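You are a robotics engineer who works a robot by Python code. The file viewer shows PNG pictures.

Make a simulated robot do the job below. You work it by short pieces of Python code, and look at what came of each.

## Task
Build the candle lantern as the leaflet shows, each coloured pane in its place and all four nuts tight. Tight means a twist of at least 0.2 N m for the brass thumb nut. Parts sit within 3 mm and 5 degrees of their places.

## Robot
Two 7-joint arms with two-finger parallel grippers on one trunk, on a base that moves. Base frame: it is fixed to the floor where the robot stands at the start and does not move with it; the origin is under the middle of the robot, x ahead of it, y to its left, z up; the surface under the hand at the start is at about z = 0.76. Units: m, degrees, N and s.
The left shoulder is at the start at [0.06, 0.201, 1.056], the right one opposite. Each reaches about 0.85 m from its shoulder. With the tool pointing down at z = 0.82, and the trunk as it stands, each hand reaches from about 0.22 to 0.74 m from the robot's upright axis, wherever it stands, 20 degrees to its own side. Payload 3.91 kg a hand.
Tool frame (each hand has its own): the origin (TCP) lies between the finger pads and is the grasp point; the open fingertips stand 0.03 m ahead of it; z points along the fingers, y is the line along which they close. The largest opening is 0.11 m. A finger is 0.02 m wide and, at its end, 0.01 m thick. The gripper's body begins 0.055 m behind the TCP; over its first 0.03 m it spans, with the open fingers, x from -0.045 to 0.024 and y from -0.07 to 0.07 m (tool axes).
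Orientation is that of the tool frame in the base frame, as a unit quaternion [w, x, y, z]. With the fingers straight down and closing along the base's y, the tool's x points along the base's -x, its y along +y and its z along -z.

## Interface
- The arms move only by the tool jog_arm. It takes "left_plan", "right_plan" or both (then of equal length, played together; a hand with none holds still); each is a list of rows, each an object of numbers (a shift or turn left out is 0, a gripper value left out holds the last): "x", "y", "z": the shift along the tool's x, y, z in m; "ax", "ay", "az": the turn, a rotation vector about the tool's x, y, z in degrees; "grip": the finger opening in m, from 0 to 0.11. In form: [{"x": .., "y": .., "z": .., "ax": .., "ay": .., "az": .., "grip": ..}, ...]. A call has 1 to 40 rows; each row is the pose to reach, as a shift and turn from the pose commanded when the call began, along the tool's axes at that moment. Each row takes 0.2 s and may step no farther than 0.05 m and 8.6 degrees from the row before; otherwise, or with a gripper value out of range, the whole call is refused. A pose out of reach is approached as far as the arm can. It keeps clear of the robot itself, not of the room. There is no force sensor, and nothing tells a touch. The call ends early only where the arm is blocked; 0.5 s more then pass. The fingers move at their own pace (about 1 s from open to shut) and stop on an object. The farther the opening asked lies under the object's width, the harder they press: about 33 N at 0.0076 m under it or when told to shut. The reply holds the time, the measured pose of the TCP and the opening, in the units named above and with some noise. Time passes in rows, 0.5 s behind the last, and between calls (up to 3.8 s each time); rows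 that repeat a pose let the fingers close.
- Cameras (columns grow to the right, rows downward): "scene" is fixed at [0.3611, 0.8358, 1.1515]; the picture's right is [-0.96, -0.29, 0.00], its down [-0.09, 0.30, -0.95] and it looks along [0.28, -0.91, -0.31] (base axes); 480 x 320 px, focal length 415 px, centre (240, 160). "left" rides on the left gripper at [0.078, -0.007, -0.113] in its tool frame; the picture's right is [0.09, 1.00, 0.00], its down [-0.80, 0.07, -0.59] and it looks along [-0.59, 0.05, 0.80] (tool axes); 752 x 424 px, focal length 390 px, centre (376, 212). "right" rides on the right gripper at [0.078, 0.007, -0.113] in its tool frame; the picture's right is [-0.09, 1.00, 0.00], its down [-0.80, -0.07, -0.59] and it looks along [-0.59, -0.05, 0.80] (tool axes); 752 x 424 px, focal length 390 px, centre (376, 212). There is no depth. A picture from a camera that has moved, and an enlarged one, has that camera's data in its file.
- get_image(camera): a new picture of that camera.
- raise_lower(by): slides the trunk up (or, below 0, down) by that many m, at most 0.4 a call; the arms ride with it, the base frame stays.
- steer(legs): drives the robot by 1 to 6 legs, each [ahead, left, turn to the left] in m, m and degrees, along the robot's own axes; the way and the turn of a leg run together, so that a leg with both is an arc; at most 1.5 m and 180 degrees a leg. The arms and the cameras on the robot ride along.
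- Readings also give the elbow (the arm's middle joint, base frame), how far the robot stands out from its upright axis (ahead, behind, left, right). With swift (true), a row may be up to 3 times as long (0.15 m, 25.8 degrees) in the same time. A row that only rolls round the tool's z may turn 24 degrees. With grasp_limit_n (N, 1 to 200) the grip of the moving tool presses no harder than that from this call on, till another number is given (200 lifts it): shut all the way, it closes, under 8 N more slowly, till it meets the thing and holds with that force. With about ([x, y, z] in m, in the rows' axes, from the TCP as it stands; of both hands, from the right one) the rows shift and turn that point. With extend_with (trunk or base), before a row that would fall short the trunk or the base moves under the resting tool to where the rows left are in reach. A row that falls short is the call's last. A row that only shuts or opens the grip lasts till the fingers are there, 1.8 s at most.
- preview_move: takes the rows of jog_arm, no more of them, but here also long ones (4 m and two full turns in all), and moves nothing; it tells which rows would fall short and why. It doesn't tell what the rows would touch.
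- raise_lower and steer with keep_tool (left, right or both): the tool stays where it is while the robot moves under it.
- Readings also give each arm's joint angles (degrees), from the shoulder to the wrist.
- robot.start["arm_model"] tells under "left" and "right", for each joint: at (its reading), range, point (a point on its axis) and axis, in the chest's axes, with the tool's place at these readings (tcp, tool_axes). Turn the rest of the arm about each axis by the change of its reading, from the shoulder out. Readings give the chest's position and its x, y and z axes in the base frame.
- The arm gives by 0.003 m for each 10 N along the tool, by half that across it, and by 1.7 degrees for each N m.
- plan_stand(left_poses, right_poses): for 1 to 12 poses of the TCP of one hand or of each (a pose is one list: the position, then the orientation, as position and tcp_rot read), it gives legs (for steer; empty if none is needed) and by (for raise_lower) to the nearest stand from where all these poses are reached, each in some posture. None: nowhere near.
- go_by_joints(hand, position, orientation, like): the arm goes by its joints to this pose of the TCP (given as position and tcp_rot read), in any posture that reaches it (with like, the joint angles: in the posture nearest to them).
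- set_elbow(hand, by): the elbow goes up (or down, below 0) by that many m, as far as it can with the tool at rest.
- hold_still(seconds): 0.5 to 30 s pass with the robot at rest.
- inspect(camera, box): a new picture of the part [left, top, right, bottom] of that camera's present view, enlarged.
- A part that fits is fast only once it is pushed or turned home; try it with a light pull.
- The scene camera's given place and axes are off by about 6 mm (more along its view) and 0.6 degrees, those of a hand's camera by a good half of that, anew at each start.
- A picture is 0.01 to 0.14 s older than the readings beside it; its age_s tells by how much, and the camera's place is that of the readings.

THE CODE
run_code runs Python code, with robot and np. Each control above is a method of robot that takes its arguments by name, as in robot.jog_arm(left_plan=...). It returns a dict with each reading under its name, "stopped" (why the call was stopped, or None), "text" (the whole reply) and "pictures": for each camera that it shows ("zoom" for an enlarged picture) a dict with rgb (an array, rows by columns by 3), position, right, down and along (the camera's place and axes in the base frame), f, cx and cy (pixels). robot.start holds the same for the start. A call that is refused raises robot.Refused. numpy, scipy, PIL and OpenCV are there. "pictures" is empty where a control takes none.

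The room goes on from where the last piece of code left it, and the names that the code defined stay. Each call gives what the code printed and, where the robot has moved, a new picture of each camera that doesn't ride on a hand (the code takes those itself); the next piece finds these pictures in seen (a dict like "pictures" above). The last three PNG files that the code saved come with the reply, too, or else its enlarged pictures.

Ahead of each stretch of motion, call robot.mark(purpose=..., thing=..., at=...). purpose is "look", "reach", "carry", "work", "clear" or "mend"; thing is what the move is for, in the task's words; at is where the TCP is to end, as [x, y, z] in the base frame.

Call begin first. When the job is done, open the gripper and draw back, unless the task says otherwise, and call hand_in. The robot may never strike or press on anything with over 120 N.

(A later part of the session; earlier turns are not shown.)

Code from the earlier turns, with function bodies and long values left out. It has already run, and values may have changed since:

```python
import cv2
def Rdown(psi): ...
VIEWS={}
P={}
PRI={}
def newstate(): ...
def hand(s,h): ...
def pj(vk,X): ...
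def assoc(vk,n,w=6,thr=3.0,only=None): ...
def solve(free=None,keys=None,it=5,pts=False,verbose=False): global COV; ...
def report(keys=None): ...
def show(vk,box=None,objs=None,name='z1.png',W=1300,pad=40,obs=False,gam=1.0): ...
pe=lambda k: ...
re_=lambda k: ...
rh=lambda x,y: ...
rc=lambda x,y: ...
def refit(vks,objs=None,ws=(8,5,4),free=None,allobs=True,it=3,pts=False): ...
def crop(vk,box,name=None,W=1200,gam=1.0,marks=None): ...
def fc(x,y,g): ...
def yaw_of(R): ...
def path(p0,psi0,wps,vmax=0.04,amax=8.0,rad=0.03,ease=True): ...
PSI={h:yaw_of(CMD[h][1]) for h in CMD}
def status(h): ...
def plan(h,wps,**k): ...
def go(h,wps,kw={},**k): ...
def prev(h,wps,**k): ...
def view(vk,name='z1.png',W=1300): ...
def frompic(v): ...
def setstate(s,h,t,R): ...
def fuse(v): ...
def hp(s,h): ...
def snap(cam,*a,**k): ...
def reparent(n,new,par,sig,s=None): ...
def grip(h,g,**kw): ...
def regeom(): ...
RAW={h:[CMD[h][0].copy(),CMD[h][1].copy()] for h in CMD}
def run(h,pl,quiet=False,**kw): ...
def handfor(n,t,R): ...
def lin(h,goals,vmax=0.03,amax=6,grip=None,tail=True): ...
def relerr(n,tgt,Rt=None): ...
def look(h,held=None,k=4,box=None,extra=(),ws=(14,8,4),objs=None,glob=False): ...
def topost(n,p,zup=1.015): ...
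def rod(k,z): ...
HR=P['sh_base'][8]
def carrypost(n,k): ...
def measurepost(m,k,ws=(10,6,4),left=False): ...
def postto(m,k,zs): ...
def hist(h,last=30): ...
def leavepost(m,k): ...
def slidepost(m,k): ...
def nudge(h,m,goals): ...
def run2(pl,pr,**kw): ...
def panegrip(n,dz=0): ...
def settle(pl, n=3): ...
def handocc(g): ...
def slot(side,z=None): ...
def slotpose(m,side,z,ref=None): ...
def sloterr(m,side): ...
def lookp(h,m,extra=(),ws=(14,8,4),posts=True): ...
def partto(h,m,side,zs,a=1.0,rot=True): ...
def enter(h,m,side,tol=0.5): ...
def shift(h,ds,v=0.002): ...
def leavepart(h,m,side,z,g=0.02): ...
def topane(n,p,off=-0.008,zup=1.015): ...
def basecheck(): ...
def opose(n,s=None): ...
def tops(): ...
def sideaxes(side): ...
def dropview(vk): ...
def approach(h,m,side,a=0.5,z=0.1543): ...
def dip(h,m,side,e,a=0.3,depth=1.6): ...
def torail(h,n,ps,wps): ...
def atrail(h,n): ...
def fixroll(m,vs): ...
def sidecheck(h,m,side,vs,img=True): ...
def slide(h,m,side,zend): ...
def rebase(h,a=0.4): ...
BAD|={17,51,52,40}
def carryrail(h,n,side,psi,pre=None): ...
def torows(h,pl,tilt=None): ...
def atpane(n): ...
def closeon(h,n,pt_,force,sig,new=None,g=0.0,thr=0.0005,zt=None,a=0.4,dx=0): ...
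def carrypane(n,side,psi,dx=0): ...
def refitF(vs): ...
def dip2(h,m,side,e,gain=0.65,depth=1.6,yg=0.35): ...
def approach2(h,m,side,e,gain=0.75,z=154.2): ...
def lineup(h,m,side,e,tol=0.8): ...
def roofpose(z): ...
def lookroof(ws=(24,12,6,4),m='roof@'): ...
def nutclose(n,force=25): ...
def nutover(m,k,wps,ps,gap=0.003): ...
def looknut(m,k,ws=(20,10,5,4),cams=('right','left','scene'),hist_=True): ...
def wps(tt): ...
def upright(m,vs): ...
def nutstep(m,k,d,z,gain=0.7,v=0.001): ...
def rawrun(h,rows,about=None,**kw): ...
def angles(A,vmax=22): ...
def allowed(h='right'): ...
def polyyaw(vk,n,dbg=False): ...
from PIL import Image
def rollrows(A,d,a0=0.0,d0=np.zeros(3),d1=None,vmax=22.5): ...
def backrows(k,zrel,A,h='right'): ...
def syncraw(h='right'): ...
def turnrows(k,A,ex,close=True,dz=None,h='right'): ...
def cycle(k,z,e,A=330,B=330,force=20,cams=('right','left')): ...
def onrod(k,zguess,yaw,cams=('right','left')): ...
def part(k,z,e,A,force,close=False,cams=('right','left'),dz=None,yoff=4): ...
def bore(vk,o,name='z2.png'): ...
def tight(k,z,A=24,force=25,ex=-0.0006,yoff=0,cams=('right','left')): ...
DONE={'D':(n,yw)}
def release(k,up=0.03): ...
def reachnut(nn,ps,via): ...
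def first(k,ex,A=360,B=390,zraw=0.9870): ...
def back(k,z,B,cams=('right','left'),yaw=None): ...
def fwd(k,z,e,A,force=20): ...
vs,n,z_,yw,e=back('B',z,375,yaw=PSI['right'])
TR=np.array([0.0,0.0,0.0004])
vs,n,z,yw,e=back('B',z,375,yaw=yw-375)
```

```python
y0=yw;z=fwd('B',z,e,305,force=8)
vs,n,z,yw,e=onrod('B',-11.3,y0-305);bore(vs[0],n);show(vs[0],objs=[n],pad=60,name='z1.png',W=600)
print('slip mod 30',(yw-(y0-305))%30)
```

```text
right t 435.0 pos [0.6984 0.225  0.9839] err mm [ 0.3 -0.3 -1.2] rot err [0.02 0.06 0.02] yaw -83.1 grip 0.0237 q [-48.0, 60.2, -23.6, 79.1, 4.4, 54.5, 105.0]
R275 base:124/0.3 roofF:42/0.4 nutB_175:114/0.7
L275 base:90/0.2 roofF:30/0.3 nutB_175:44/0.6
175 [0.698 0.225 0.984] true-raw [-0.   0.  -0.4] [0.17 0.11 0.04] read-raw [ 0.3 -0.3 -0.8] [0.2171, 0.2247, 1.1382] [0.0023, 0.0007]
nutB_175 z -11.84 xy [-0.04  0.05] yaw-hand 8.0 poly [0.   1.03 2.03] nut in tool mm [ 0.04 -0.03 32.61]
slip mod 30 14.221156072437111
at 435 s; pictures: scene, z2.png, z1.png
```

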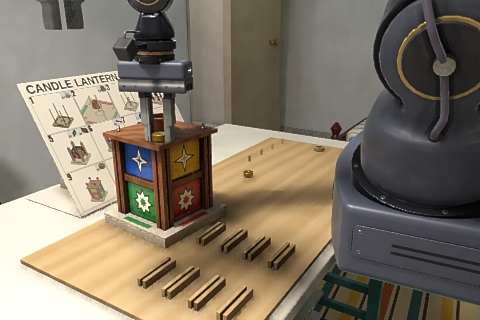

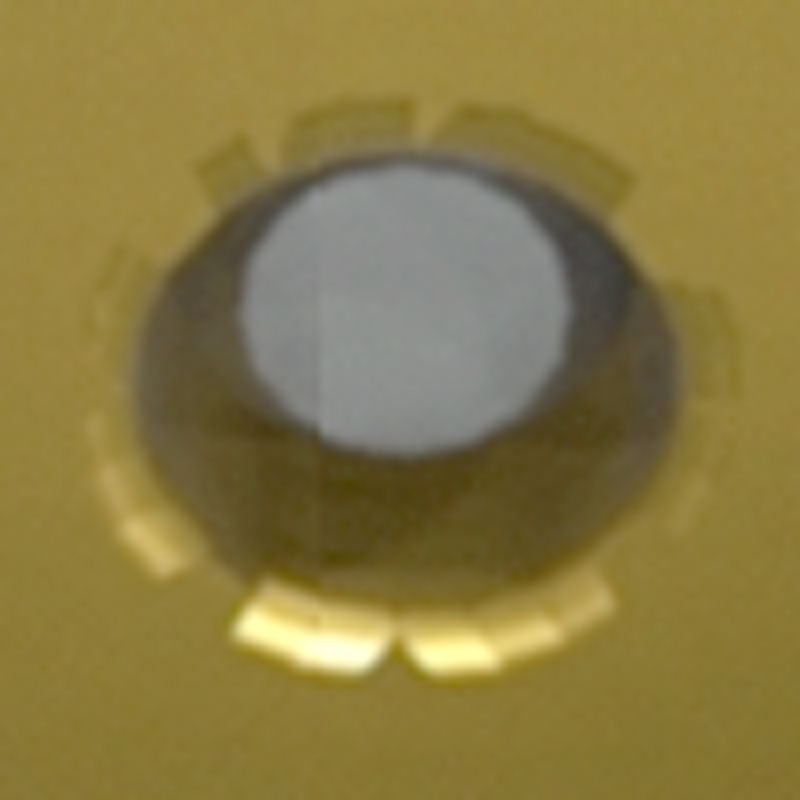

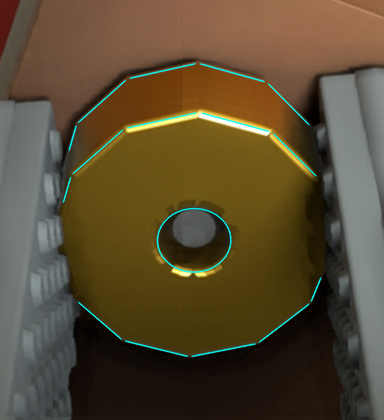

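```python
y0=yw
vs,n,z,yw,e=tight('B',-11.9,24,200,ex=0.0,yoff=12)
print('nut turned',(y0-yw+5)%30-5)
b,d=basecheck();bore(vs[0],n)
```

```text
right t 436.4 pos [0.6983 0.225  0.9839] err mm [ 0.2 -0.3 -1.2] rot err [0.1  0.18 0.13] yaw -107.0 grip 0.0234 q [-51.2, 61.7, -29.2, 78.9, 10.6, 55.1, 124.8]
R276 base:84/0.4 roofF:44/0.6 nutB_176:109/0.6
L276 base:90/0.2 roofF:22/0.8 nutB_176:39/0.7
176 [0.698 0.225 0.984] true-raw [ 0.1  0.1 -0.4] [0.1  0.23 0.23] read-raw [ 0.2 -0.3 -0.8] [0.2168, 0.2246, 1.1382] [0.0021, 0.0005]
nutB_176 z -11.88 xy [-0.01  0.05] yaw-hand 7.9 poly [0.   0.83 1.9 ] nut in tool mm [ 0.02 -0.04 32.65]
nut turned 23.95023426197963
base shift [-0.0802 -0.1098  0.0515  0.0617]
Sb176 base:148/0.3
at 436 s; pictures: scene, z1.png, z2.png
```

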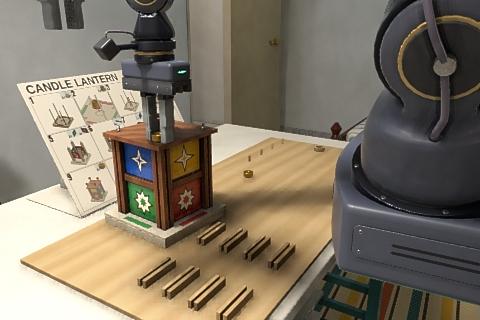

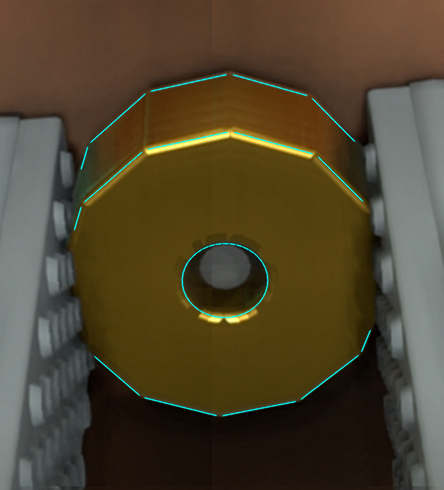

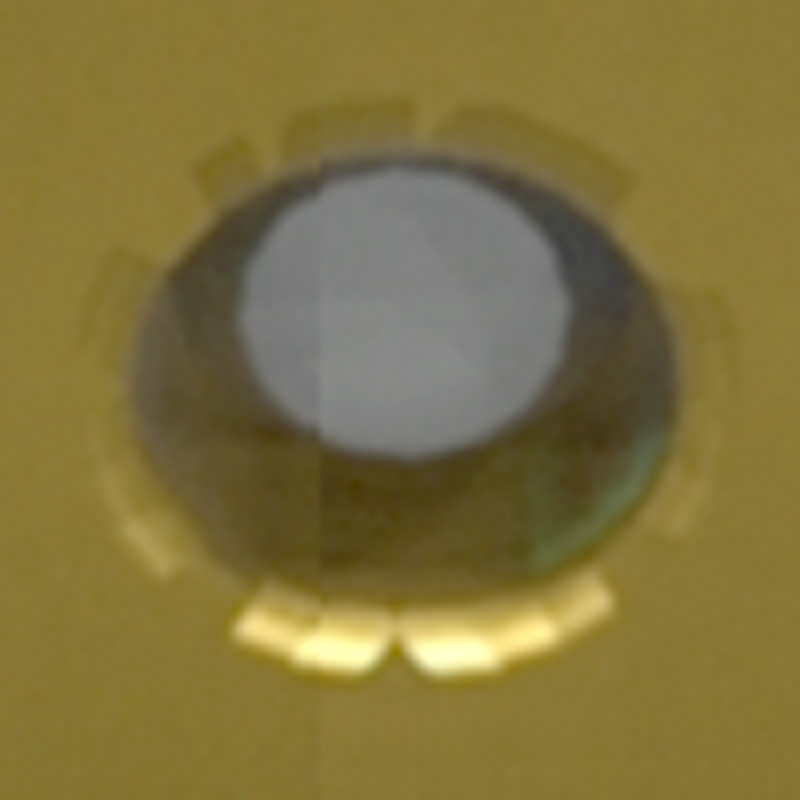

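```python
def more(k,z,A,yw,ex=0.0):
    rows=[dict(az=float(a)) for a in np.linspace(0,A,int(np.ceil(A/8))+1)[1:]]
    r=rawrun('right',rows,about=[ex,0,0]);syncraw();status('right')
    out=onrod(k,z,yw-A);show(out[0][0],objs=[out[1]],pad=60,name='z1.png',W=600);print('slip',(out[3]-(yw-A)+5)%30-5);basecheck();return out
vs,n,z,yw,e=more('B',z,16,yw)
```

```text
right t 437.1 pos [0.6983 0.2251 0.9839] err mm [ 0.2 -0.2 -1.2] rot err [0.05 0.31 0.25] yaw -122.9 grip 0.0234 q [-53.1, 62.8, -32.8, 78.8, 14.7, 55.7, 137.9]
R277 base:39/0.3 roofF:79/1.0 nutB_177:111/0.7
L277 base:100/0.2 roofF:34/0.5 nutB_177:26/1.2
177 [0.698 0.225 0.984] true-raw [-0.1 -0.  -0.4] [0.17 0.22 0.39] read-raw [ 0.2 -0.2 -0.8] [0.2167, 0.2246, 1.1382] [0.002, 0.0006]
nutB_177 z -11.56 xy [-0.07  0.07] yaw-hand 8.2 poly [0.   1.07 1.96] nut in tool mm [ 0.17  0.03 32.38]
slip 0.42666970148685834
base shift [-0.0909 -0.0855  0.0608  0.0563]
Sb177 base:148/0.3
at 437 s; pictures: scene, z1.png
```

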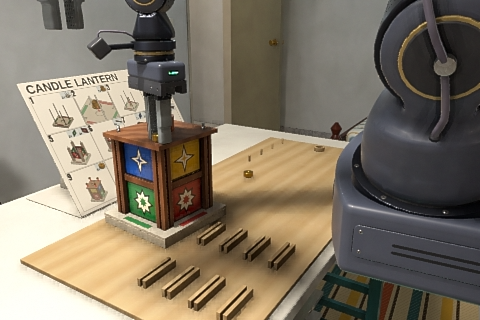

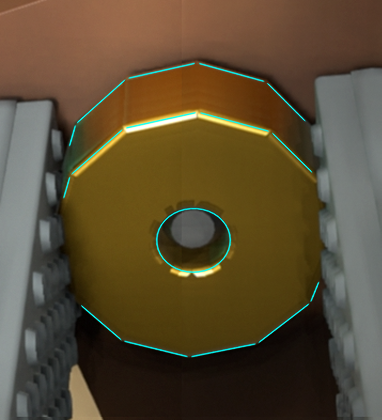

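```python
vs,n,z,yw,e=more('B',z,16,yw)
```

```text
right t 437.8 pos [0.6982 0.2251 0.9838] err mm [ 0.1 -0.2 -1.3] rot err [0.22 0.27 0.6 ] yaw -138.5 grip 0.0234 q [-55.1, 63.9, -36.3, 79.0, 18.8, 56.1, 150.9]
R278 base:24/0.1 roofF:108/0.7 nutB_178:112/0.8
L278 base:100/0.2 roofF:38/0.5 nutB_178:19/0.7
178 [0.698 0.225 0.984] true-raw [-0.2  0.1 -0.2] [0.22 0.1  0.69] read-raw [ 0.1 -0.2 -0.9] [0.2169, 0.2247, 1.1382] [0.0021, 0.0006]
nutB_178 z -11.45 xy [-0.1   0.11] yaw-hand 8.2 poly [-1.    1.86  2.34] nut in tool mm [ 0.13  0.06 32.41]
slip 0.36938203110159407
base shift [-0.1313 -0.0139  0.1021  0.0573]
Sb178 base:148/0.3
at 438 s; pictures: scene, z1.png
```

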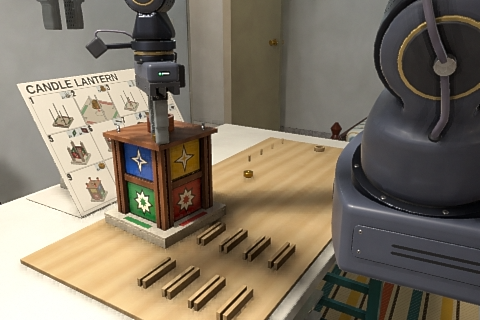

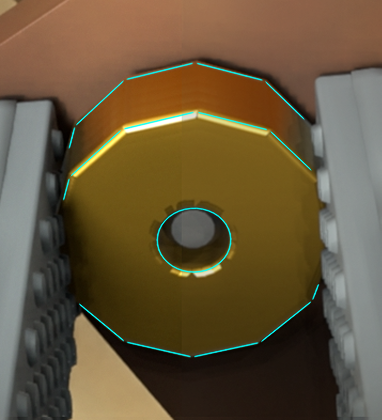

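```python
vs,n,z,yw,e=more('B',z,14,yw)
ims=[]
for s_ in(159,160,161,162,163):
    o='nutD_%d'%s_;vk=[k for k,v in VIEWS.items() if v.get('s')==s_ and v['cam']=='right'][0]
    t,R=opose(o,s_);u=pj(vk,np.array([t+R@[0,0,0.014]]))[0];rgb=VIEWS[vk]['rgb'];x,y=int(u[0]),int(u[1]);w=int(55*rgb.shape[1]/3008)
    c=rgb[y-w:y+w,x-w:x+w].astype(float).mean(-1);c=np.log(c+3);c=c-cv2.GaussianBlur(c,(0,0),w/6);c=np.clip(128+c*700,0,255)
    ims.append(cv2.resize(c.astype('uint8'),(480,480),interpolation=cv2.INTER_CUBIC))
ims.append(ims[0]*0)
Image.fromarray(np.vstack([np.hstack(ims[:3]),np.hstack(ims[3:])])).save('z2.png')
```

```text
right t 438.9 pos [0.6985 0.2253 0.9838] err mm [ 0.4 -0.  -1.3] rot err [0.32 0.41 1.  ] yaw -152.1 grip 0.0232 q [-56.5, 65.0, -39.3, 78.8, 22.2, 57.1, 162.2]
R279 base:21/0.4 roofF:129/0.7 nutB_179:110/0.8
L279 base:104/0.2 roofF:45/0.5
179 [0.698 0.226 0.985] true-raw [ 0.   0.2 -0.1] [0.24 0.28 1.04] read-raw [ 0.4 -0.  -0.9] [0.2167, 0.2251, 1.1382] [0.002, 0.001]
nutB_179 z -11.28 xy [-0.06  0.11] yaw-hand 9.2 poly [0.   1.22 2.03] nut in tool mm [-0.06  0.11 32.34]
slip 1.2942447046169718
base shift [-0.1236 -0.0263  0.0952  0.0548]
Sb179 base:148/0.3
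at 439 s; pictures: scene, z1.png, z2.png
```

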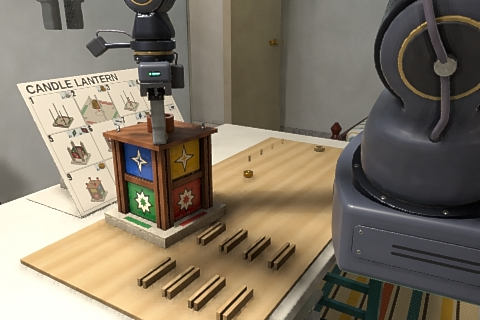

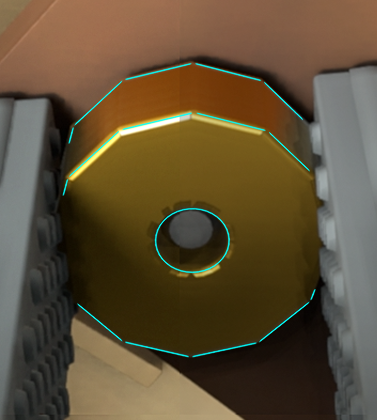

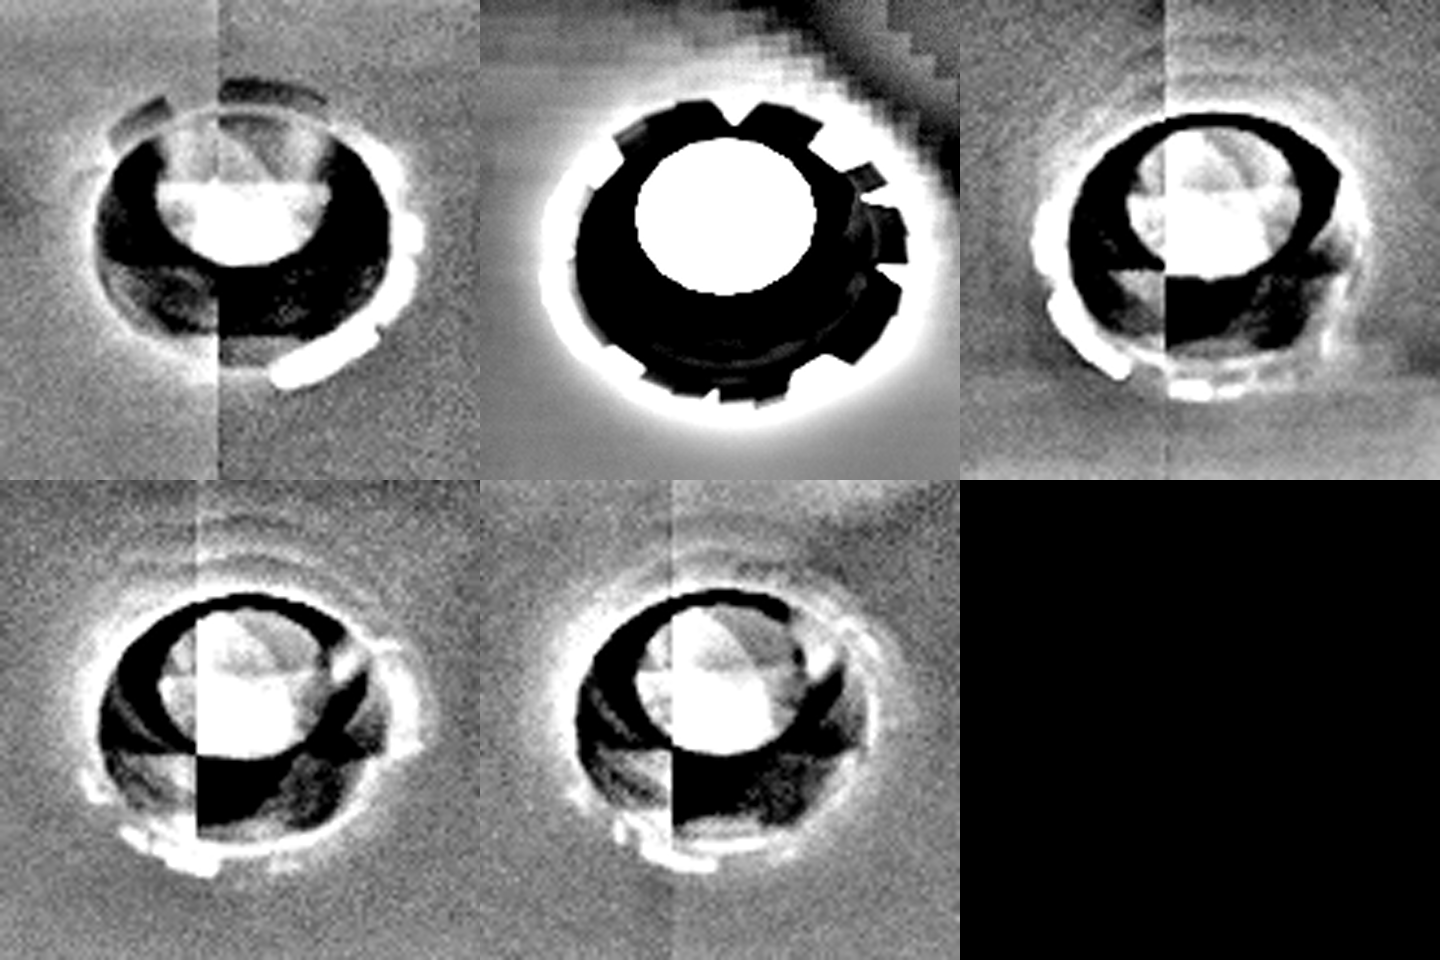

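```python
DONE['B']=(n,yw)
release('B')
vs=reachnut('nutB',15.7,lambda g:[([0.685,0.16,1.04],-125,0.035),([0.655,-0.04,1.03],-65,0.035),([g[0],g[1],0.93],-12,0.035),(g+[0,0,0.04],15.7,0.035)])
```

```text
right t 441.1 pos [0.6968 0.2246 1.0139] err mm [-1.2 -0.9 -1.2] rot err [-0.02  0.33  0.08] yaw -153.0 grip 0.0353 q [-58.0, 62.5, -40.8, 77.9, 21.2, 60.9, 163.8]
28
right t 447.7 pos [ 0.643  -0.1205  0.8007] err mm [-0.3 -0.2 -0.5] rot err [-0.03  0.23  0.17] yaw 15.9 grip 0.0353 q [8.1, 58.9, -9.8, 94.1, -26.8, 25.3, -13.5]
R281 nutB:166/0.4
hand corr [ 1.2331  0.7725 -1.204   0.0055 -0.0246 -0.0132] true-cmd [ 1.17  0.3  -1.55] [-0.02  0.19  0.13]
181 [ 0.645 -0.12   0.8  ] true-raw [ 1.2  0.3 -1.1] [-0.02  0.19  0.13] read-raw [-0.3 -0.2 -0.1] [0.2168, 0.2243, 1.1392] [0.0021, -0.0003]
nut in tool [ 1.1042  0.0096 31.7559] (np.float64(1.0), np.float64(0.13), np.float64(1.91))
at 448 s; pictures: scene, z1.png
```

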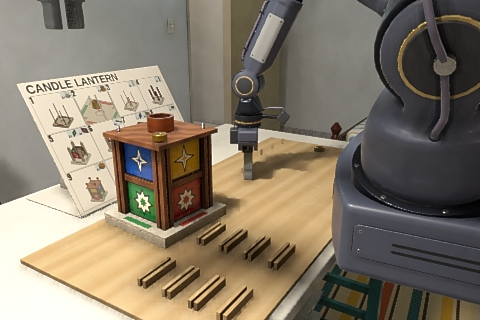

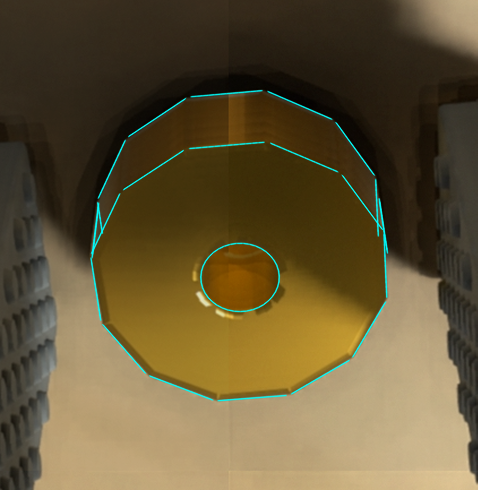

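```python
def nutgrab(nn,ez=0.033):
    s=newstate();reparent(nn,nn+'@','right',[0.0008,0.0002,0.0004,3,0.1,0.3],s);m=nn+'@';P[m][:]=[0,0,-ez,0.5,0,0];PRI[m][0][:]=P[m]
    rawrun('right',[dict(grip=0.0)],grasp_limit_n=200);status('right');v=snap('right',4,[300,100,460,230])
    for w in(12,6,4): assoc(v,m,w);solve(free=[m],keys=[(v,m)])
    report([(v,m)]);print(m,P[m]*[1e3,1e3,1e3,1,1,1]);show(v,objs=[m],pad=60,name='z3.png',W=600);return m
m=nutgrab('nutB',0.0329)
for ps in(200,215,230):
    pl=plan('right',[([0.65,-0.11,1.0],80,None),([0.76,0.08,1.04],160,None),(rod('C',HR+0.04),ps,None)],rad=0.06,amax=8.4)
    print(ps,len(pl),robot.preview_move(right_plan=torows('right',pl[:40]))['text'][:300])
```

```text
right t 448.5 pos [ 0.6433 -0.1194  0.802 ] err mm [-0.   0.9  0.8] rot err [0.08 0.24 0.17] yaw 15.9 grip 0.024 q [8.0, 58.9, -9.8, 94.2, -26.8, 25.3, -13.5]
R282 nutB@:111/0.3
nutB@ [ -0.7312   0.0148 -31.5396   0.8412  -0.0213  -0.401 ]
200 24 every row is in reach
215 26 every row is in reach
230 28 every row is in reach
at 449 s; pictures: scene, z3.png
```

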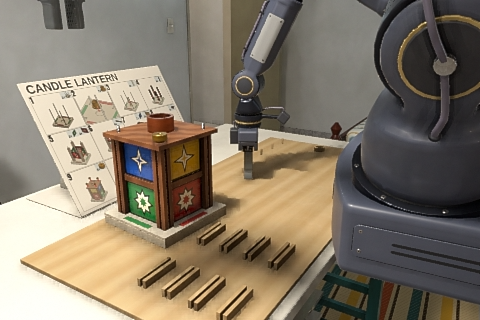

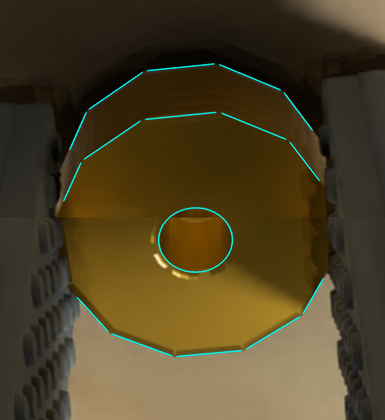

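```python
P[m][:]=[-0.0003,0,-0.0324,0.8,0,0];PRI[m][0][:]=P[m];PRI[m][1][:]=[0.0002,0.0002,0.0002,3,0.1,0.1]
nutover(m,'C',lambda t:plan('right',[([0.645,-0.117,0.87],32,None),([0.68,-0.07,1.025],90,None),([0.785,0.09,1.04],170,None),(t+[0,0,0.032],220,None),(t+[0,0,0.009],222,None)],rad=0.06,amax=8.3),222)
print(allowed())
vs,d=looknut(m,'C',hist_=False)
for i,vk in enumerate(vs):
    try: show(vk,objs=[m],pad=60,name='z%d.png'%(i+1),W=600)
    except Exception as ex: print(vk,'not in view')
```

```text
time_s: 454.4
left_position: [0.7007, 0.4201, 1.1681]
left_tcp_rot: [0.002, 0.167, 0.986, -0.003]
left_gripper_width: 0.0163
left_joint angles: [3.0, 14.6, 6.6, 90.6, -22.0, 76.9, -1.4]
left_elbow: [0.4072, 0.5148, 1.4409]
right_position: [0.8011, 0.1765, 1.0307]
right_tcp_rot: [-0.001, 0.954, 0.3, 0.001]
right_gripper_width: 0.024
right_joint angles: [-3.5, 81.9, 74.1, 50.8, -86.0, 98.6, -172.0]
right_elbow: [0.5738, -0.0341, 1.1872]
right hand out of reach, approached as far as the arm can: row 26 (row 26: joint 7 at its end (1 is at the shoulder); short by 0.016 m and 6.0 degrees)
right joints allow a turn about the tool's z of: [340.0, 0.0]
trunk travel left (down, up): [-0.58, 0.01]
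robot x, y, heading: [0.2127, 0.2221, -8.9]
stands out: [0.674, 0.287, 0.385, 0.287]
chest position: [0.2155, 0.2243, 1.1379]
chest axes: [[0.9877, -0.1562, -0.0025], [0.1562, 0.9877, -0.0007], [0.0025, 0.0003, 1.0]]
right t 454.4 pos [0.8011 0.1765 1.0307] err mm [ -0.8 -12.5  30.9] rot err [ 0.15 -0.07 -7.09] yaw -145.1 grip 0.024 q [-3.5, 81.9, 74.1, 50.8, -86.0, 98.6, -172.0]
[340.0, 0.0]
R283 base:140/0.3 postD:18/0.8 postC:28/0.9 postB:16/0.8 roofF:86/0.3 nutD_163:17/0.4 nutB_179:121/0.9 nutB@:115/0.7
L283 base:110/0.2 postC:28/0.4 postB:41/0.4 postA:26/0.5 rail1F:33/1.3 rail2F:30/2.0 roofF:196/0.4 nutD_163:53/0.5 nutB_179:74/1.5
S283 nutB@:15/1.6
nutB@ [ -0.3437  -0.0191 -32.1286   0.764    0.0146   0.0054]
183 [0.802 0.178 1.032] true-raw [ -0.4 -11.1  32.7] [ 0.05 -0.32 -6.97] read-raw [ -0.8 -12.5  31.3] [0.2155, 0.2243, 1.1379] [0.0025, 0.0003]
nutB@ off mm (base axes) [  3.67 -10.22  36.43] lean deg [-0.31 -0.13] yaw rel -34.96
L283 not in view
at 454 s; pictures: scene, z1.png, z3.png
```

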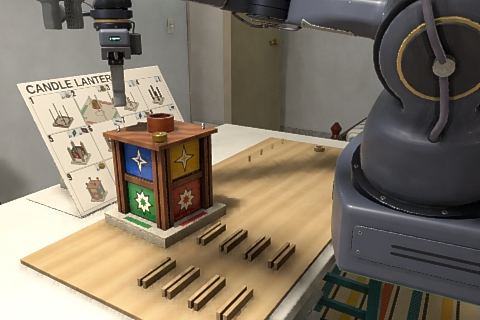

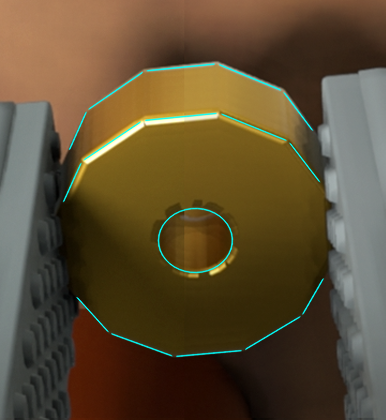

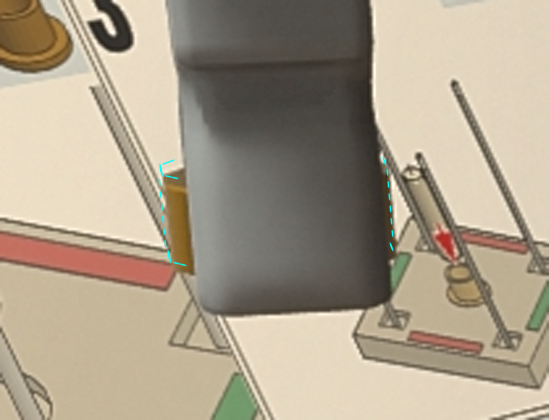

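```python
s=newstate();th,Rh=hand(s,'right');print(th,yaw_of(Rh))
RAW['right']=[th-TR,Rdown(214.95)];PSI['right']=214.95;syncraw();BAD.append(s) if isinstance(BAD,list) else BAD.add(s)
t=rod('C',HR+0.010+0.0324);robot.mark(purpose='carry',thing='brass thumb nut',at=list(t))
pl=plan('right',[(t+[0,0,0.010],196,None),(t,192,None)],vmax=0.012,amax=8,rad=0.01)
print(len(pl),robot.preview_move(right_plan=torows('right',pl))['text'][:300])
run('right',pl);print(allowed())
vs,d=looknut(m,'C',hist_=False)
for i,vk in enumerate(vs):
    try: show(vk,objs=[m],pad=60,name='z%d.png'%(i+1),W=600)
    except Exception as ex: print(vk,'not in view')
```

```text
[0.8016 0.1779 1.0321] -144.96785335245406
5 every row is in reach
right t 456.2 pos [0.7995 0.189  1.0066] err mm [-2.4 -0.   0.7] rot err [-0.14  0.22 -0.07] yaw -168.1 grip 0.0239 q [-3.8, 84.7, 72.9, 51.0, -87.1, 96.4, -148.0]
[320.0, -20.0]
R284 base:130/0.4 postD:23/1.4 postC:27/1.1 rail4F:33/2.3 roofF:37/1.2 nutD_163:79/1.0 nutB@:111/1.1
L284 base:100/0.2 postC:28/0.4 postB:41/0.3 postA:26/0.5 rail1F:33/1.4 rail2F:29/1.8 roofF:181/0.5 nutD_163:54/0.5 nutB_179:72/1.4 nutB@:16/0.5
S284 base:10/1.7 roofF:4/0.2 nutB@:17/0.3
nutB@ [ -0.3759   0.0406 -32.3138  -0.1858  -0.0314   0.0427]
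184 [0.8   0.189 1.006] true-raw [-1.7  0.1  0.4] [-0.07  0.01  0.17] read-raw [-2.4 -0.   1.1] [0.2175, 0.2242, 1.1413] [0.0025, 0.0004]
nutB@ off mm (base axes) [-1.32 -0.39 10.1 ] lean deg [-0.03  0.02] yaw rel 31.23
at 456 s; pictures: scene, z1.png, z2.png, z3.png
```

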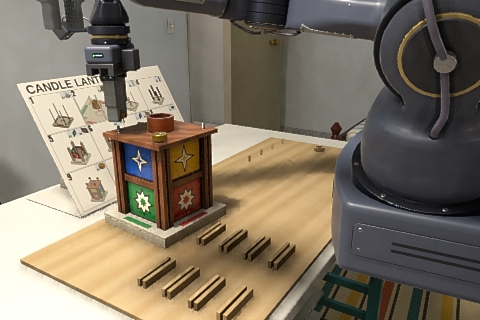

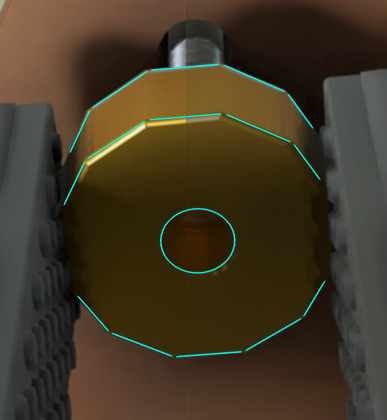

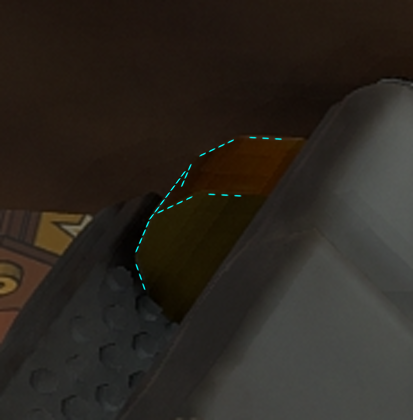

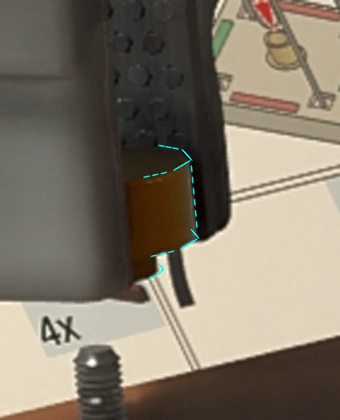

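```python
nutstep(m,'C',d,2.0,gain=0.8,v=0.002)
vs,d=looknut(m,'C',hist_=True)
for i,vk in enumerate(vs[:1]): show(vk,objs=[m],pad=60,name='z%d.png'%(i+1),W=600)
for A in(300,320,340): print(A,robot.preview_move(right_plan=[dict(z=0.01)]+[dict(z=0.01,az=float(a)) for a in angles(A)])['text'][:330])
```

```text
right t 457.5 pos [0.8023 0.1888 0.9977] err mm [-0.7 -0.2 -0.1] rot err [-0.14  0.22  0.06] yaw -167.9 grip 0.0239 q [-3.6, 85.3, 72.4, 50.7, -87.2, 95.6, -148.3]
R285 base:130/0.5 postD:26/1.4 postC:30/1.0 rail4F:32/2.3 roofF:28/1.0 nutD_163:48/0.9 nutB@:116/1.0
L285 base:100/0.2 postC:28/0.5 postB:41/0.4 postA:26/0.5 rail1F:33/1.3 rail2F:30/1.8 roofF:182/0.5 nutD_163:52/0.5 nutB_179:74/1.3 nutB@:16/1.0
S285 roofF:9/0.2 nutB@:19/0.7
nutB@ [ -0.5085   0.0118 -32.0322   0.3689  -0.0387   0.0574]
185 [0.802 0.189 0.998] true-raw [-1.  -0.4  0.2] [-0.03 -0.02  0.18] read-raw [-0.7 -0.2  0.3] [0.2175, 0.2242, 1.1413] [0.0025, 0.0004]
nutB@ off mm (base axes) [ 0.66 -0.18  2.04] lean deg [-0.06 -0.05] yaw rel 31.80
300 every row is in reach
320 every row is in reach
340 every row is in reach
at 458 s; pictures: scene, z1.png
```

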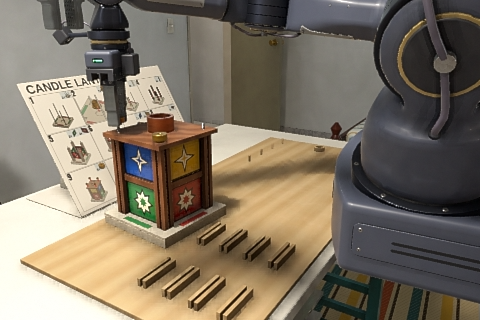

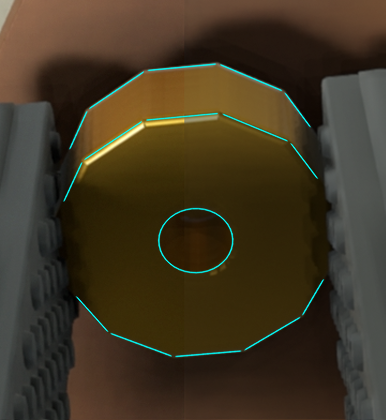

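```python
TR=np.array([-0.0012,-0.0002,0.0003]);syncraw()
def first(k,ex,A=360,zraw=0.9870,us=(0.3,0.6,0.85)):
    about=np.array([ex,0,0]);h='right';c=RAW[h][0]+RAW[h][1]@about;t=rod(k,0)-TR;dw=np.r_[(t-c)[:2],zraw-RAW[h][0][2]];d=RAW[h][1].T@dw;print(d*1e3)
    rows=[dict(x=float(d[0]),y=float(d[1]),z=float(d[2]*u)) for u in us]+rollrows(A,d,d1=d+[0,0,0.0002])
    robot.mark(purpose='work',thing='brass thumb nut',at=list(rod(k,HR+0.0245)))
    r=rawrun(h,rows,about=about);syncraw();status(h);return r
r=first('C',0.0003,A=310,zraw=0.9872,us=(0.12,0.3,0.52,0.74,0.9))
vs,n,z,yw,e=onrod('C',-8,PSI['right'],cams=('right','left'));bore(vs[0],n);show(vs[0],objs=[n],pad=60,name='z1.png',W=600);print(allowed());basecheck()
```

```text
[-0.144  -0.2283 10.203 ]
right t 462.1 pos [0.8003 0.1874 0.986 ] err mm [-1.5 -1.4 -1.3] rot err [ 0.    0.   -0.25] yaw -118.2 grip 0.0231 q [-4.2, 83.4, 66.0, 51.3, -81.8, 91.9, 162.2]
R286 base:100/0.3 roofF:29/0.6 nutC_186:108/1.1
L286 base:100/0.2 roofF:171/0.5 nutC_186:16/1.0
186 [0.802 0.189 0.988] true-raw [-1.2  0.   1.2] [-0.11  0.06 -0.26] read-raw [-2.7 -1.6 -1. ] [0.2166, 0.2234, 1.1391] [0.0023, 0.0]
nutC_186 z -8.27 xy [-0.07  0.08] yaw-hand -6.2 poly [0.   1.05 2.07] nut in tool mm [ 0.25  0.02 33.01]
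[10.0, -330.0]
base shift [-0.3969  0.4823  0.3924  0.0548]
Sb186 base:138/0.4
at 462 s; pictures: scene, z2.png, z1.png
```

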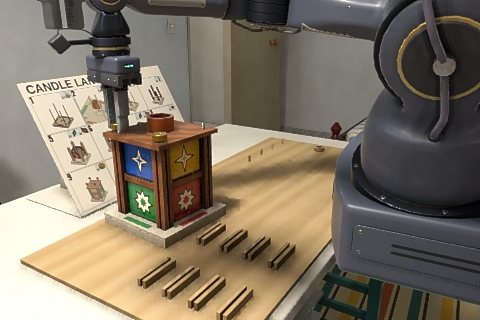

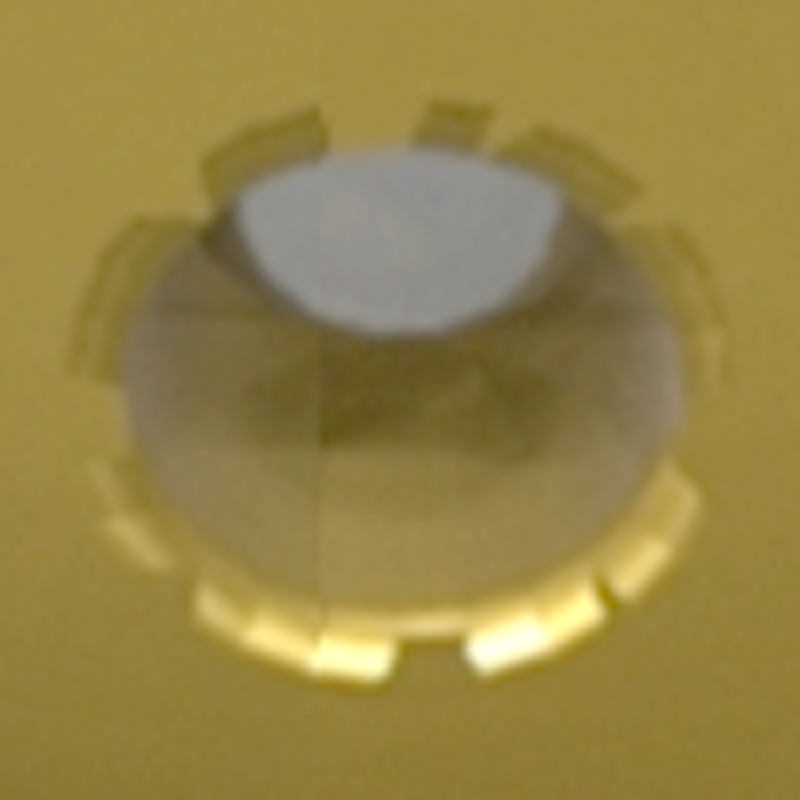

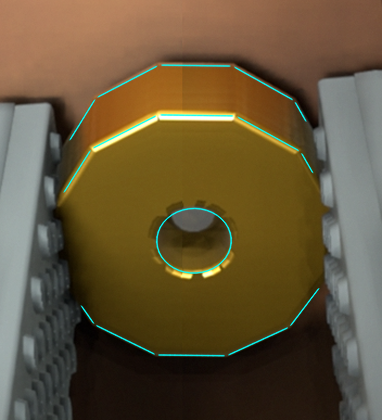

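```python
TR=np.array([-0.0012,-0.0001,0.0005])
vs,n,z,yw,e=back('C',-8.2,315,yaw=yw)
```

```text
right t 466.3 pos [0.803  0.1903 0.9877] err mm [ 1.1  1.3 -0.4] rot err [0.1  0.13 0.14] yaw -162.9 grip 0.0315 q [-3.3, 86.1, 72.2, 51.2, -87.7, 94.8, -152.9]
R287 base:130/0.3 roofF:19/0.5 nutC_187:171/0.8
L287 base:100/0.2 roofF:178/0.5 nutC_187:10/2.0
187 [0.802 0.19  0.988] true-raw [-1.5  0.6  0.8] [ 0.02 -0.12  0.11] read-raw [-0.1  1.2  0.1] [0.217, 0.2252, 1.1398] [0.0025, 0.0004]
nutC_187 z -7.07 xy [0.04 0.02] yaw-hand 8.5 poly [0.   0.26 1.87] nut in tool mm [ 0.03  0.72 31.97]
at 466 s; pictures: scene, z1.png, z2.png
```

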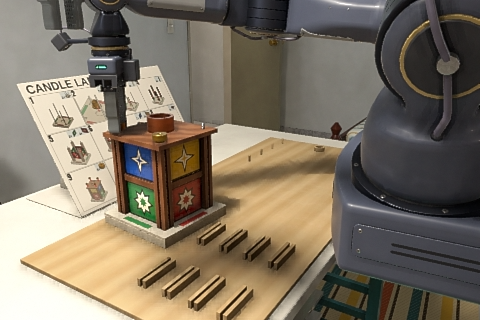

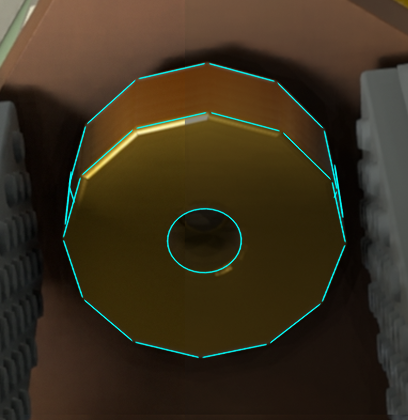

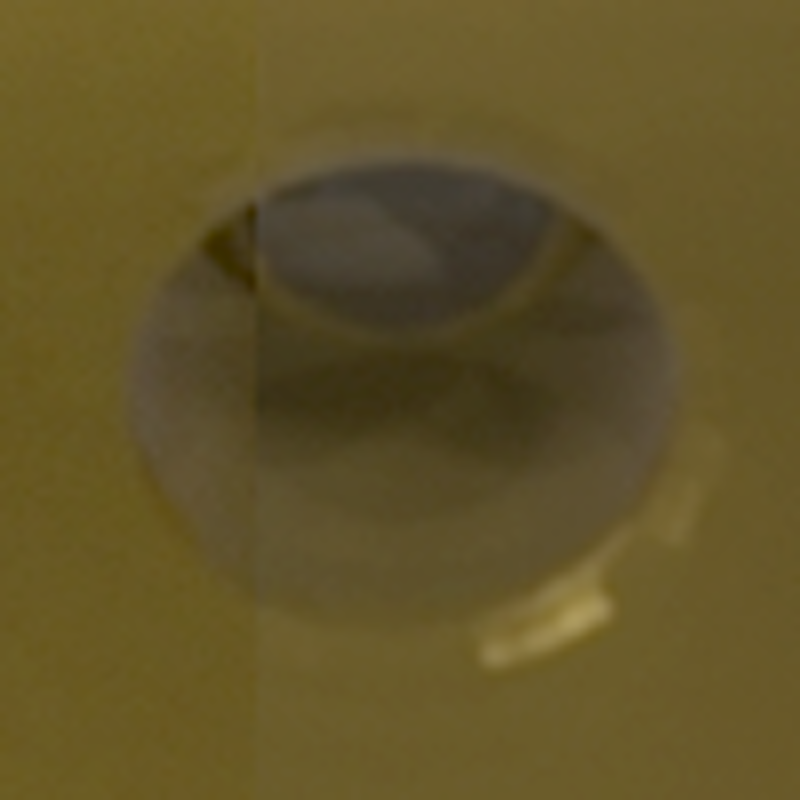

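```python
zc=-8.0
zc=fwd('C',zc,np.array([-0.0004,0,0]),315)
y0=yw;vs,n,z,yw,e=back('C',zc,315,yaw=yw-315);print('lag',(yw-(y0-315)+15)%30-15);bore(vs[0],n,'z3.png')
assert abs(e[1])<0.0016 and abs(z-zc)<1.5
zc=fwd('C',zc,np.array([e[0]+0.5*(e[2]-0.0328),0,0]),315)
y0=yw;vs,n,z,yw,e=back('C',zc,315,yaw=yw-315);print('lag',(yw-(y0-315)+15)%30-15,zc)
```

```text
right t 470.9 pos [0.8019 0.1889 0.9867] err mm [-0.1 -0.3 -0.5] rot err [ 0.12 -0.2  -0.31] yaw -118.3 grip 0.0234 q [-3.7, 83.9, 67.3, 51.7, -83.0, 92.2, 162.3]
right t 475.2 pos [0.8017 0.1887 0.9869] err mm [-0.2 -0.3 -0.5] rot err [-0.13  0.1  -0.09] yaw -163.1 grip 0.0313 q [-3.2, 85.7, 71.1, 51.4, -86.7, 94.2, -152.9]
R289 base:130/0.3 roofF:18/0.6 nutC_189:168/0.8
L289 base:100/0.2 roofF:180/0.5 nutC_189:13/2.4
189 [0.801 0.189 0.988] true-raw [-1.7 -0.5  0.9] [ 0.05 -0.05 -0.  ] read-raw [-1.4 -0.4 -0. ] [0.2164, 0.2247, 1.1404] [0.0025, 0.0004]
nutC_189 z -8.11 xy [0.03 0.03] yaw-hand -7.0 poly [0.   0.45 2.15] nut in tool mm [ 0.59 -0.24 32.42]
lag -0.6019465727246711
right t 479.4 pos [0.8003 0.1888 0.9849] err mm [-1.6 -0.1 -1.7] rot err [-0.02  0.26  0.01] yaw -118.0 grip 0.0235 q [-3.9, 84.3, 67.5, 51.1, -83.2, 92.4, 161.8]
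right t 483.9 pos [0.8002 0.1908 0.9848] err mm [-1.7  1.8 -1.8] rot err [-0.15  0.21  0.02] yaw -163.0 grip 0.0314 q [-3.1, 86.2, 71.7, 51.5, -87.5, 94.4, -152.9]
R291 base:133/0.2 roofF:20/0.3 nutC_191:169/0.9
L291 base:100/0.2 roofF:179/0.5 nutC_191:10/2.1
191 [0.801 0.189 0.986] true-raw [-2.2  0.1  0.3] [-0.07  0.01  0.18] read-raw [-2.9  1.7 -1.3] [0.2169, 0.2251, 1.1421] [0.0025, 0.0004]
nutC_191 z -8.94 xy [0.03 0.04] yaw-hand 7.7 poly [0.   0.78 1.89] nut in tool mm [ 1.    0.45 31.74]
lag -0.07998058438408862 -9.75
at 484 s; pictures: scene, z3.png, z1.png, z2.png
```

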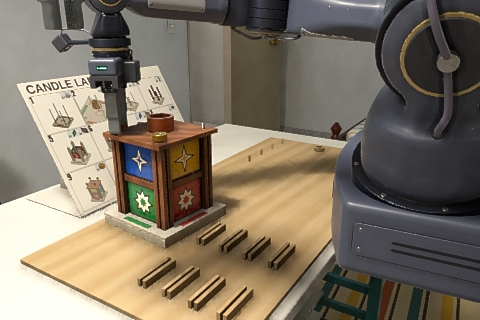

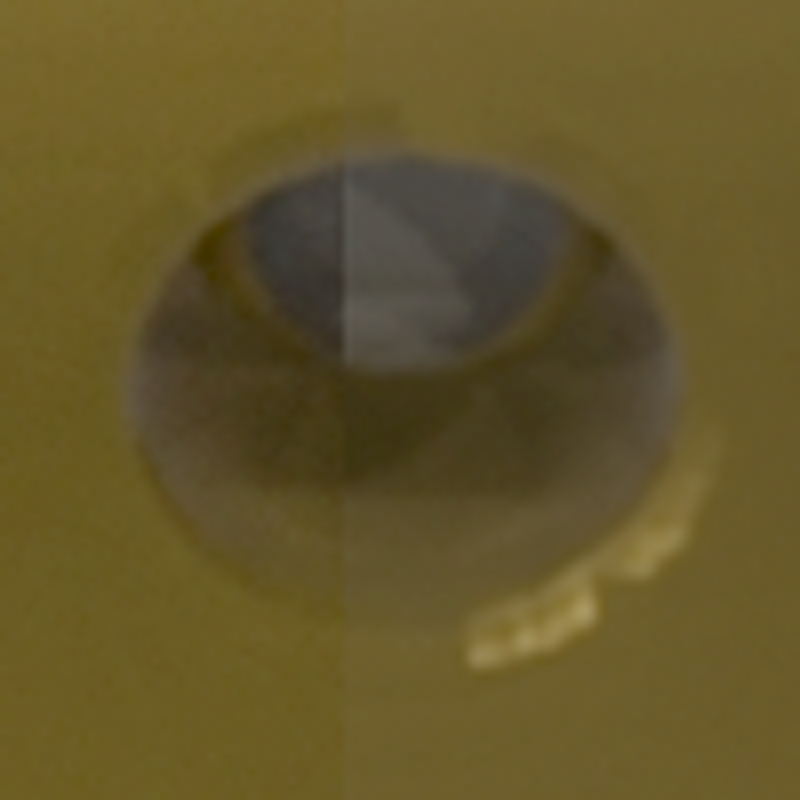

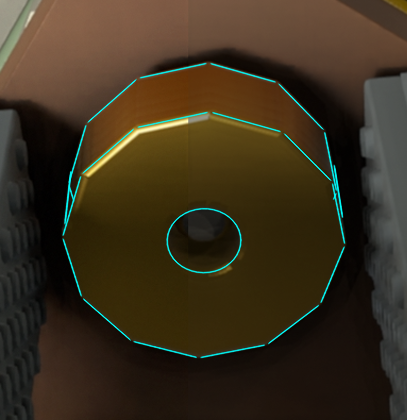

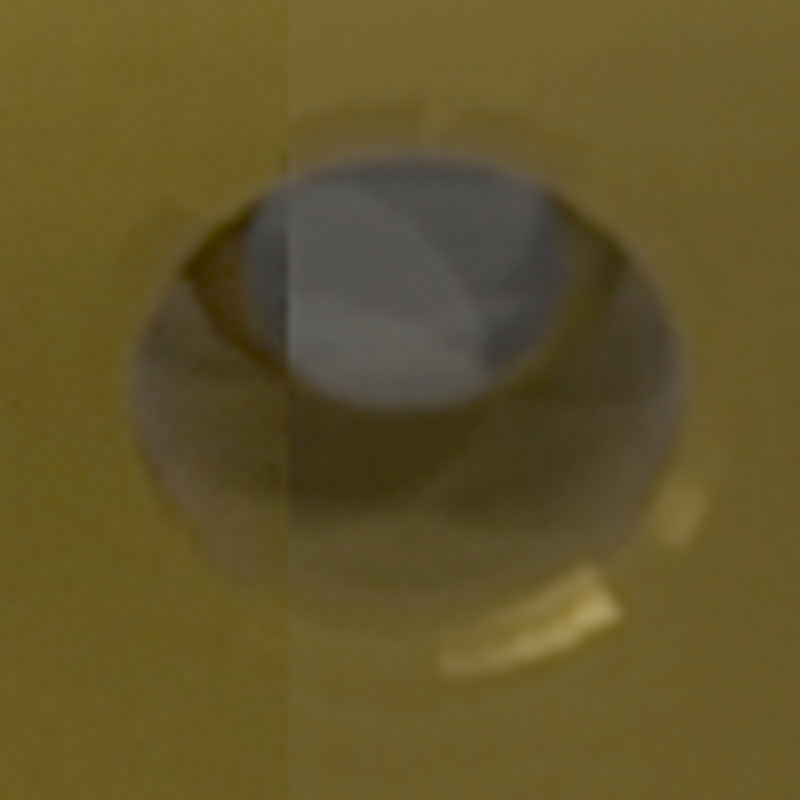

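```python
TR=np.array([-0.0016,0.0,0.0005])
zc=fwd('C',zc,np.array([0.0002,0,0]),315)
y0=yw;vs,n,z,yw,e=back('C',zc,280,yaw=yw-315);print('lag',(yw-(y0-315)+15)%30-15,zc)
```

```text
right t 488.1 pos [0.8019 0.1885 0.985 ] err mm [ 0.  -0.4 -0.7] rot err [ 0.1   0.06 -0.41] yaw -118.4 grip 0.0234 q [-3.7, 84.1, 66.9, 51.5, -82.8, 91.9, 162.2]
right t 491.7 pos [0.8023 0.1889 0.9854] err mm [ 0.4 -0.1 -0.3] rot err [-0.3   0.28 -0.06] yaw 161.9 grip 0.0314 q [-3.6, 85.3, 70.3, 50.9, -85.9, 94.1, -118.1]
R293 base:63/0.5 roofF:40/2.1 nutC_193:168/0.6
L293 base:100/0.2 roofF:176/0.5 nutC_193:38/1.9
193 [0.802 0.189 0.985] true-raw [-1.7  0.1  0.2] [-0.29  0.14  0.11] read-raw [-1.2 -0.1  0.2] [0.2163, 0.225, 1.1376] [0.0024, 0.0004]
nutC_193 z -10.75 xy [-0.04  0.02] yaw-hand -2.8 poly [0.   0.18 1.96] nut in tool mm [ 0.13 -0.15 32.66]
lag -0.5326579752627367 -10.625
at 492 s; pictures: scene, z1.png, z2.png
```

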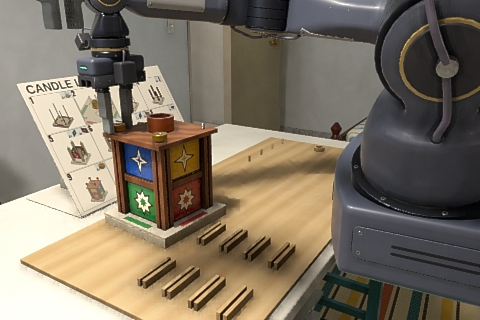

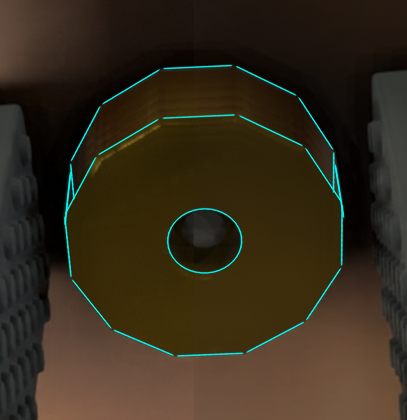

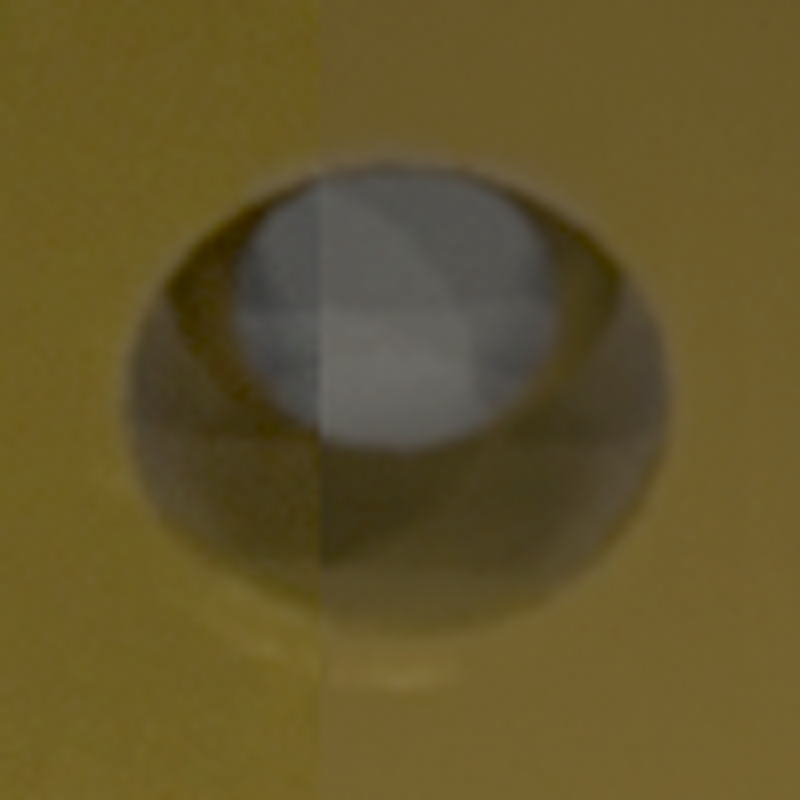

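```python
y0=yw;zc=fwd('C',-10.9,np.array([0.0002,0,0]),165,force=200)
vs,n,z,yw,e=onrod('C',-11.5,y0-165);bore(vs[0],n);show(vs[0],objs=[n],pad=60,name='z1.png',W=600)
print('slip',(yw-(y0-165)+10)%30-10);basecheck()
```

```text
right t 494.5 pos [0.8027 0.1886 0.9845] err mm [ 0.7 -0.4 -0.7] rot err [-0.   -0.11 -0.32] yaw -3.3 grip 0.0234 q [-3.4, 84.8, 68.8, 51.6, -84.7, 92.6, 47.4]
R294 roofF:69/0.8 nutC_194:104/1.0
L294 base:100/0.2 roofF:178/0.5 nutC_194:20/0.4
194 [0.802 0.189 0.984] true-raw [-1.7 -0.1 -0.5] [-0.03 -0.22 -0.17] read-raw [-0.9 -0.4 -0.2] [0.2172, 0.2247, 1.1398] [0.0027, 0.0004]
nutC_194 z -12.47 xy [-0.08 -0.13] yaw-hand 6.4 poly [0.   0.47 1.9 ] nut in tool mm [ 0.25  0.03 33.2 ]
slip 8.855693288074917
base shift [-0.2684  0.2888  0.2631  0.0321]
Sb194 base:138/0.4
at 494 s; pictures: scene, z2.png, z1.png
```

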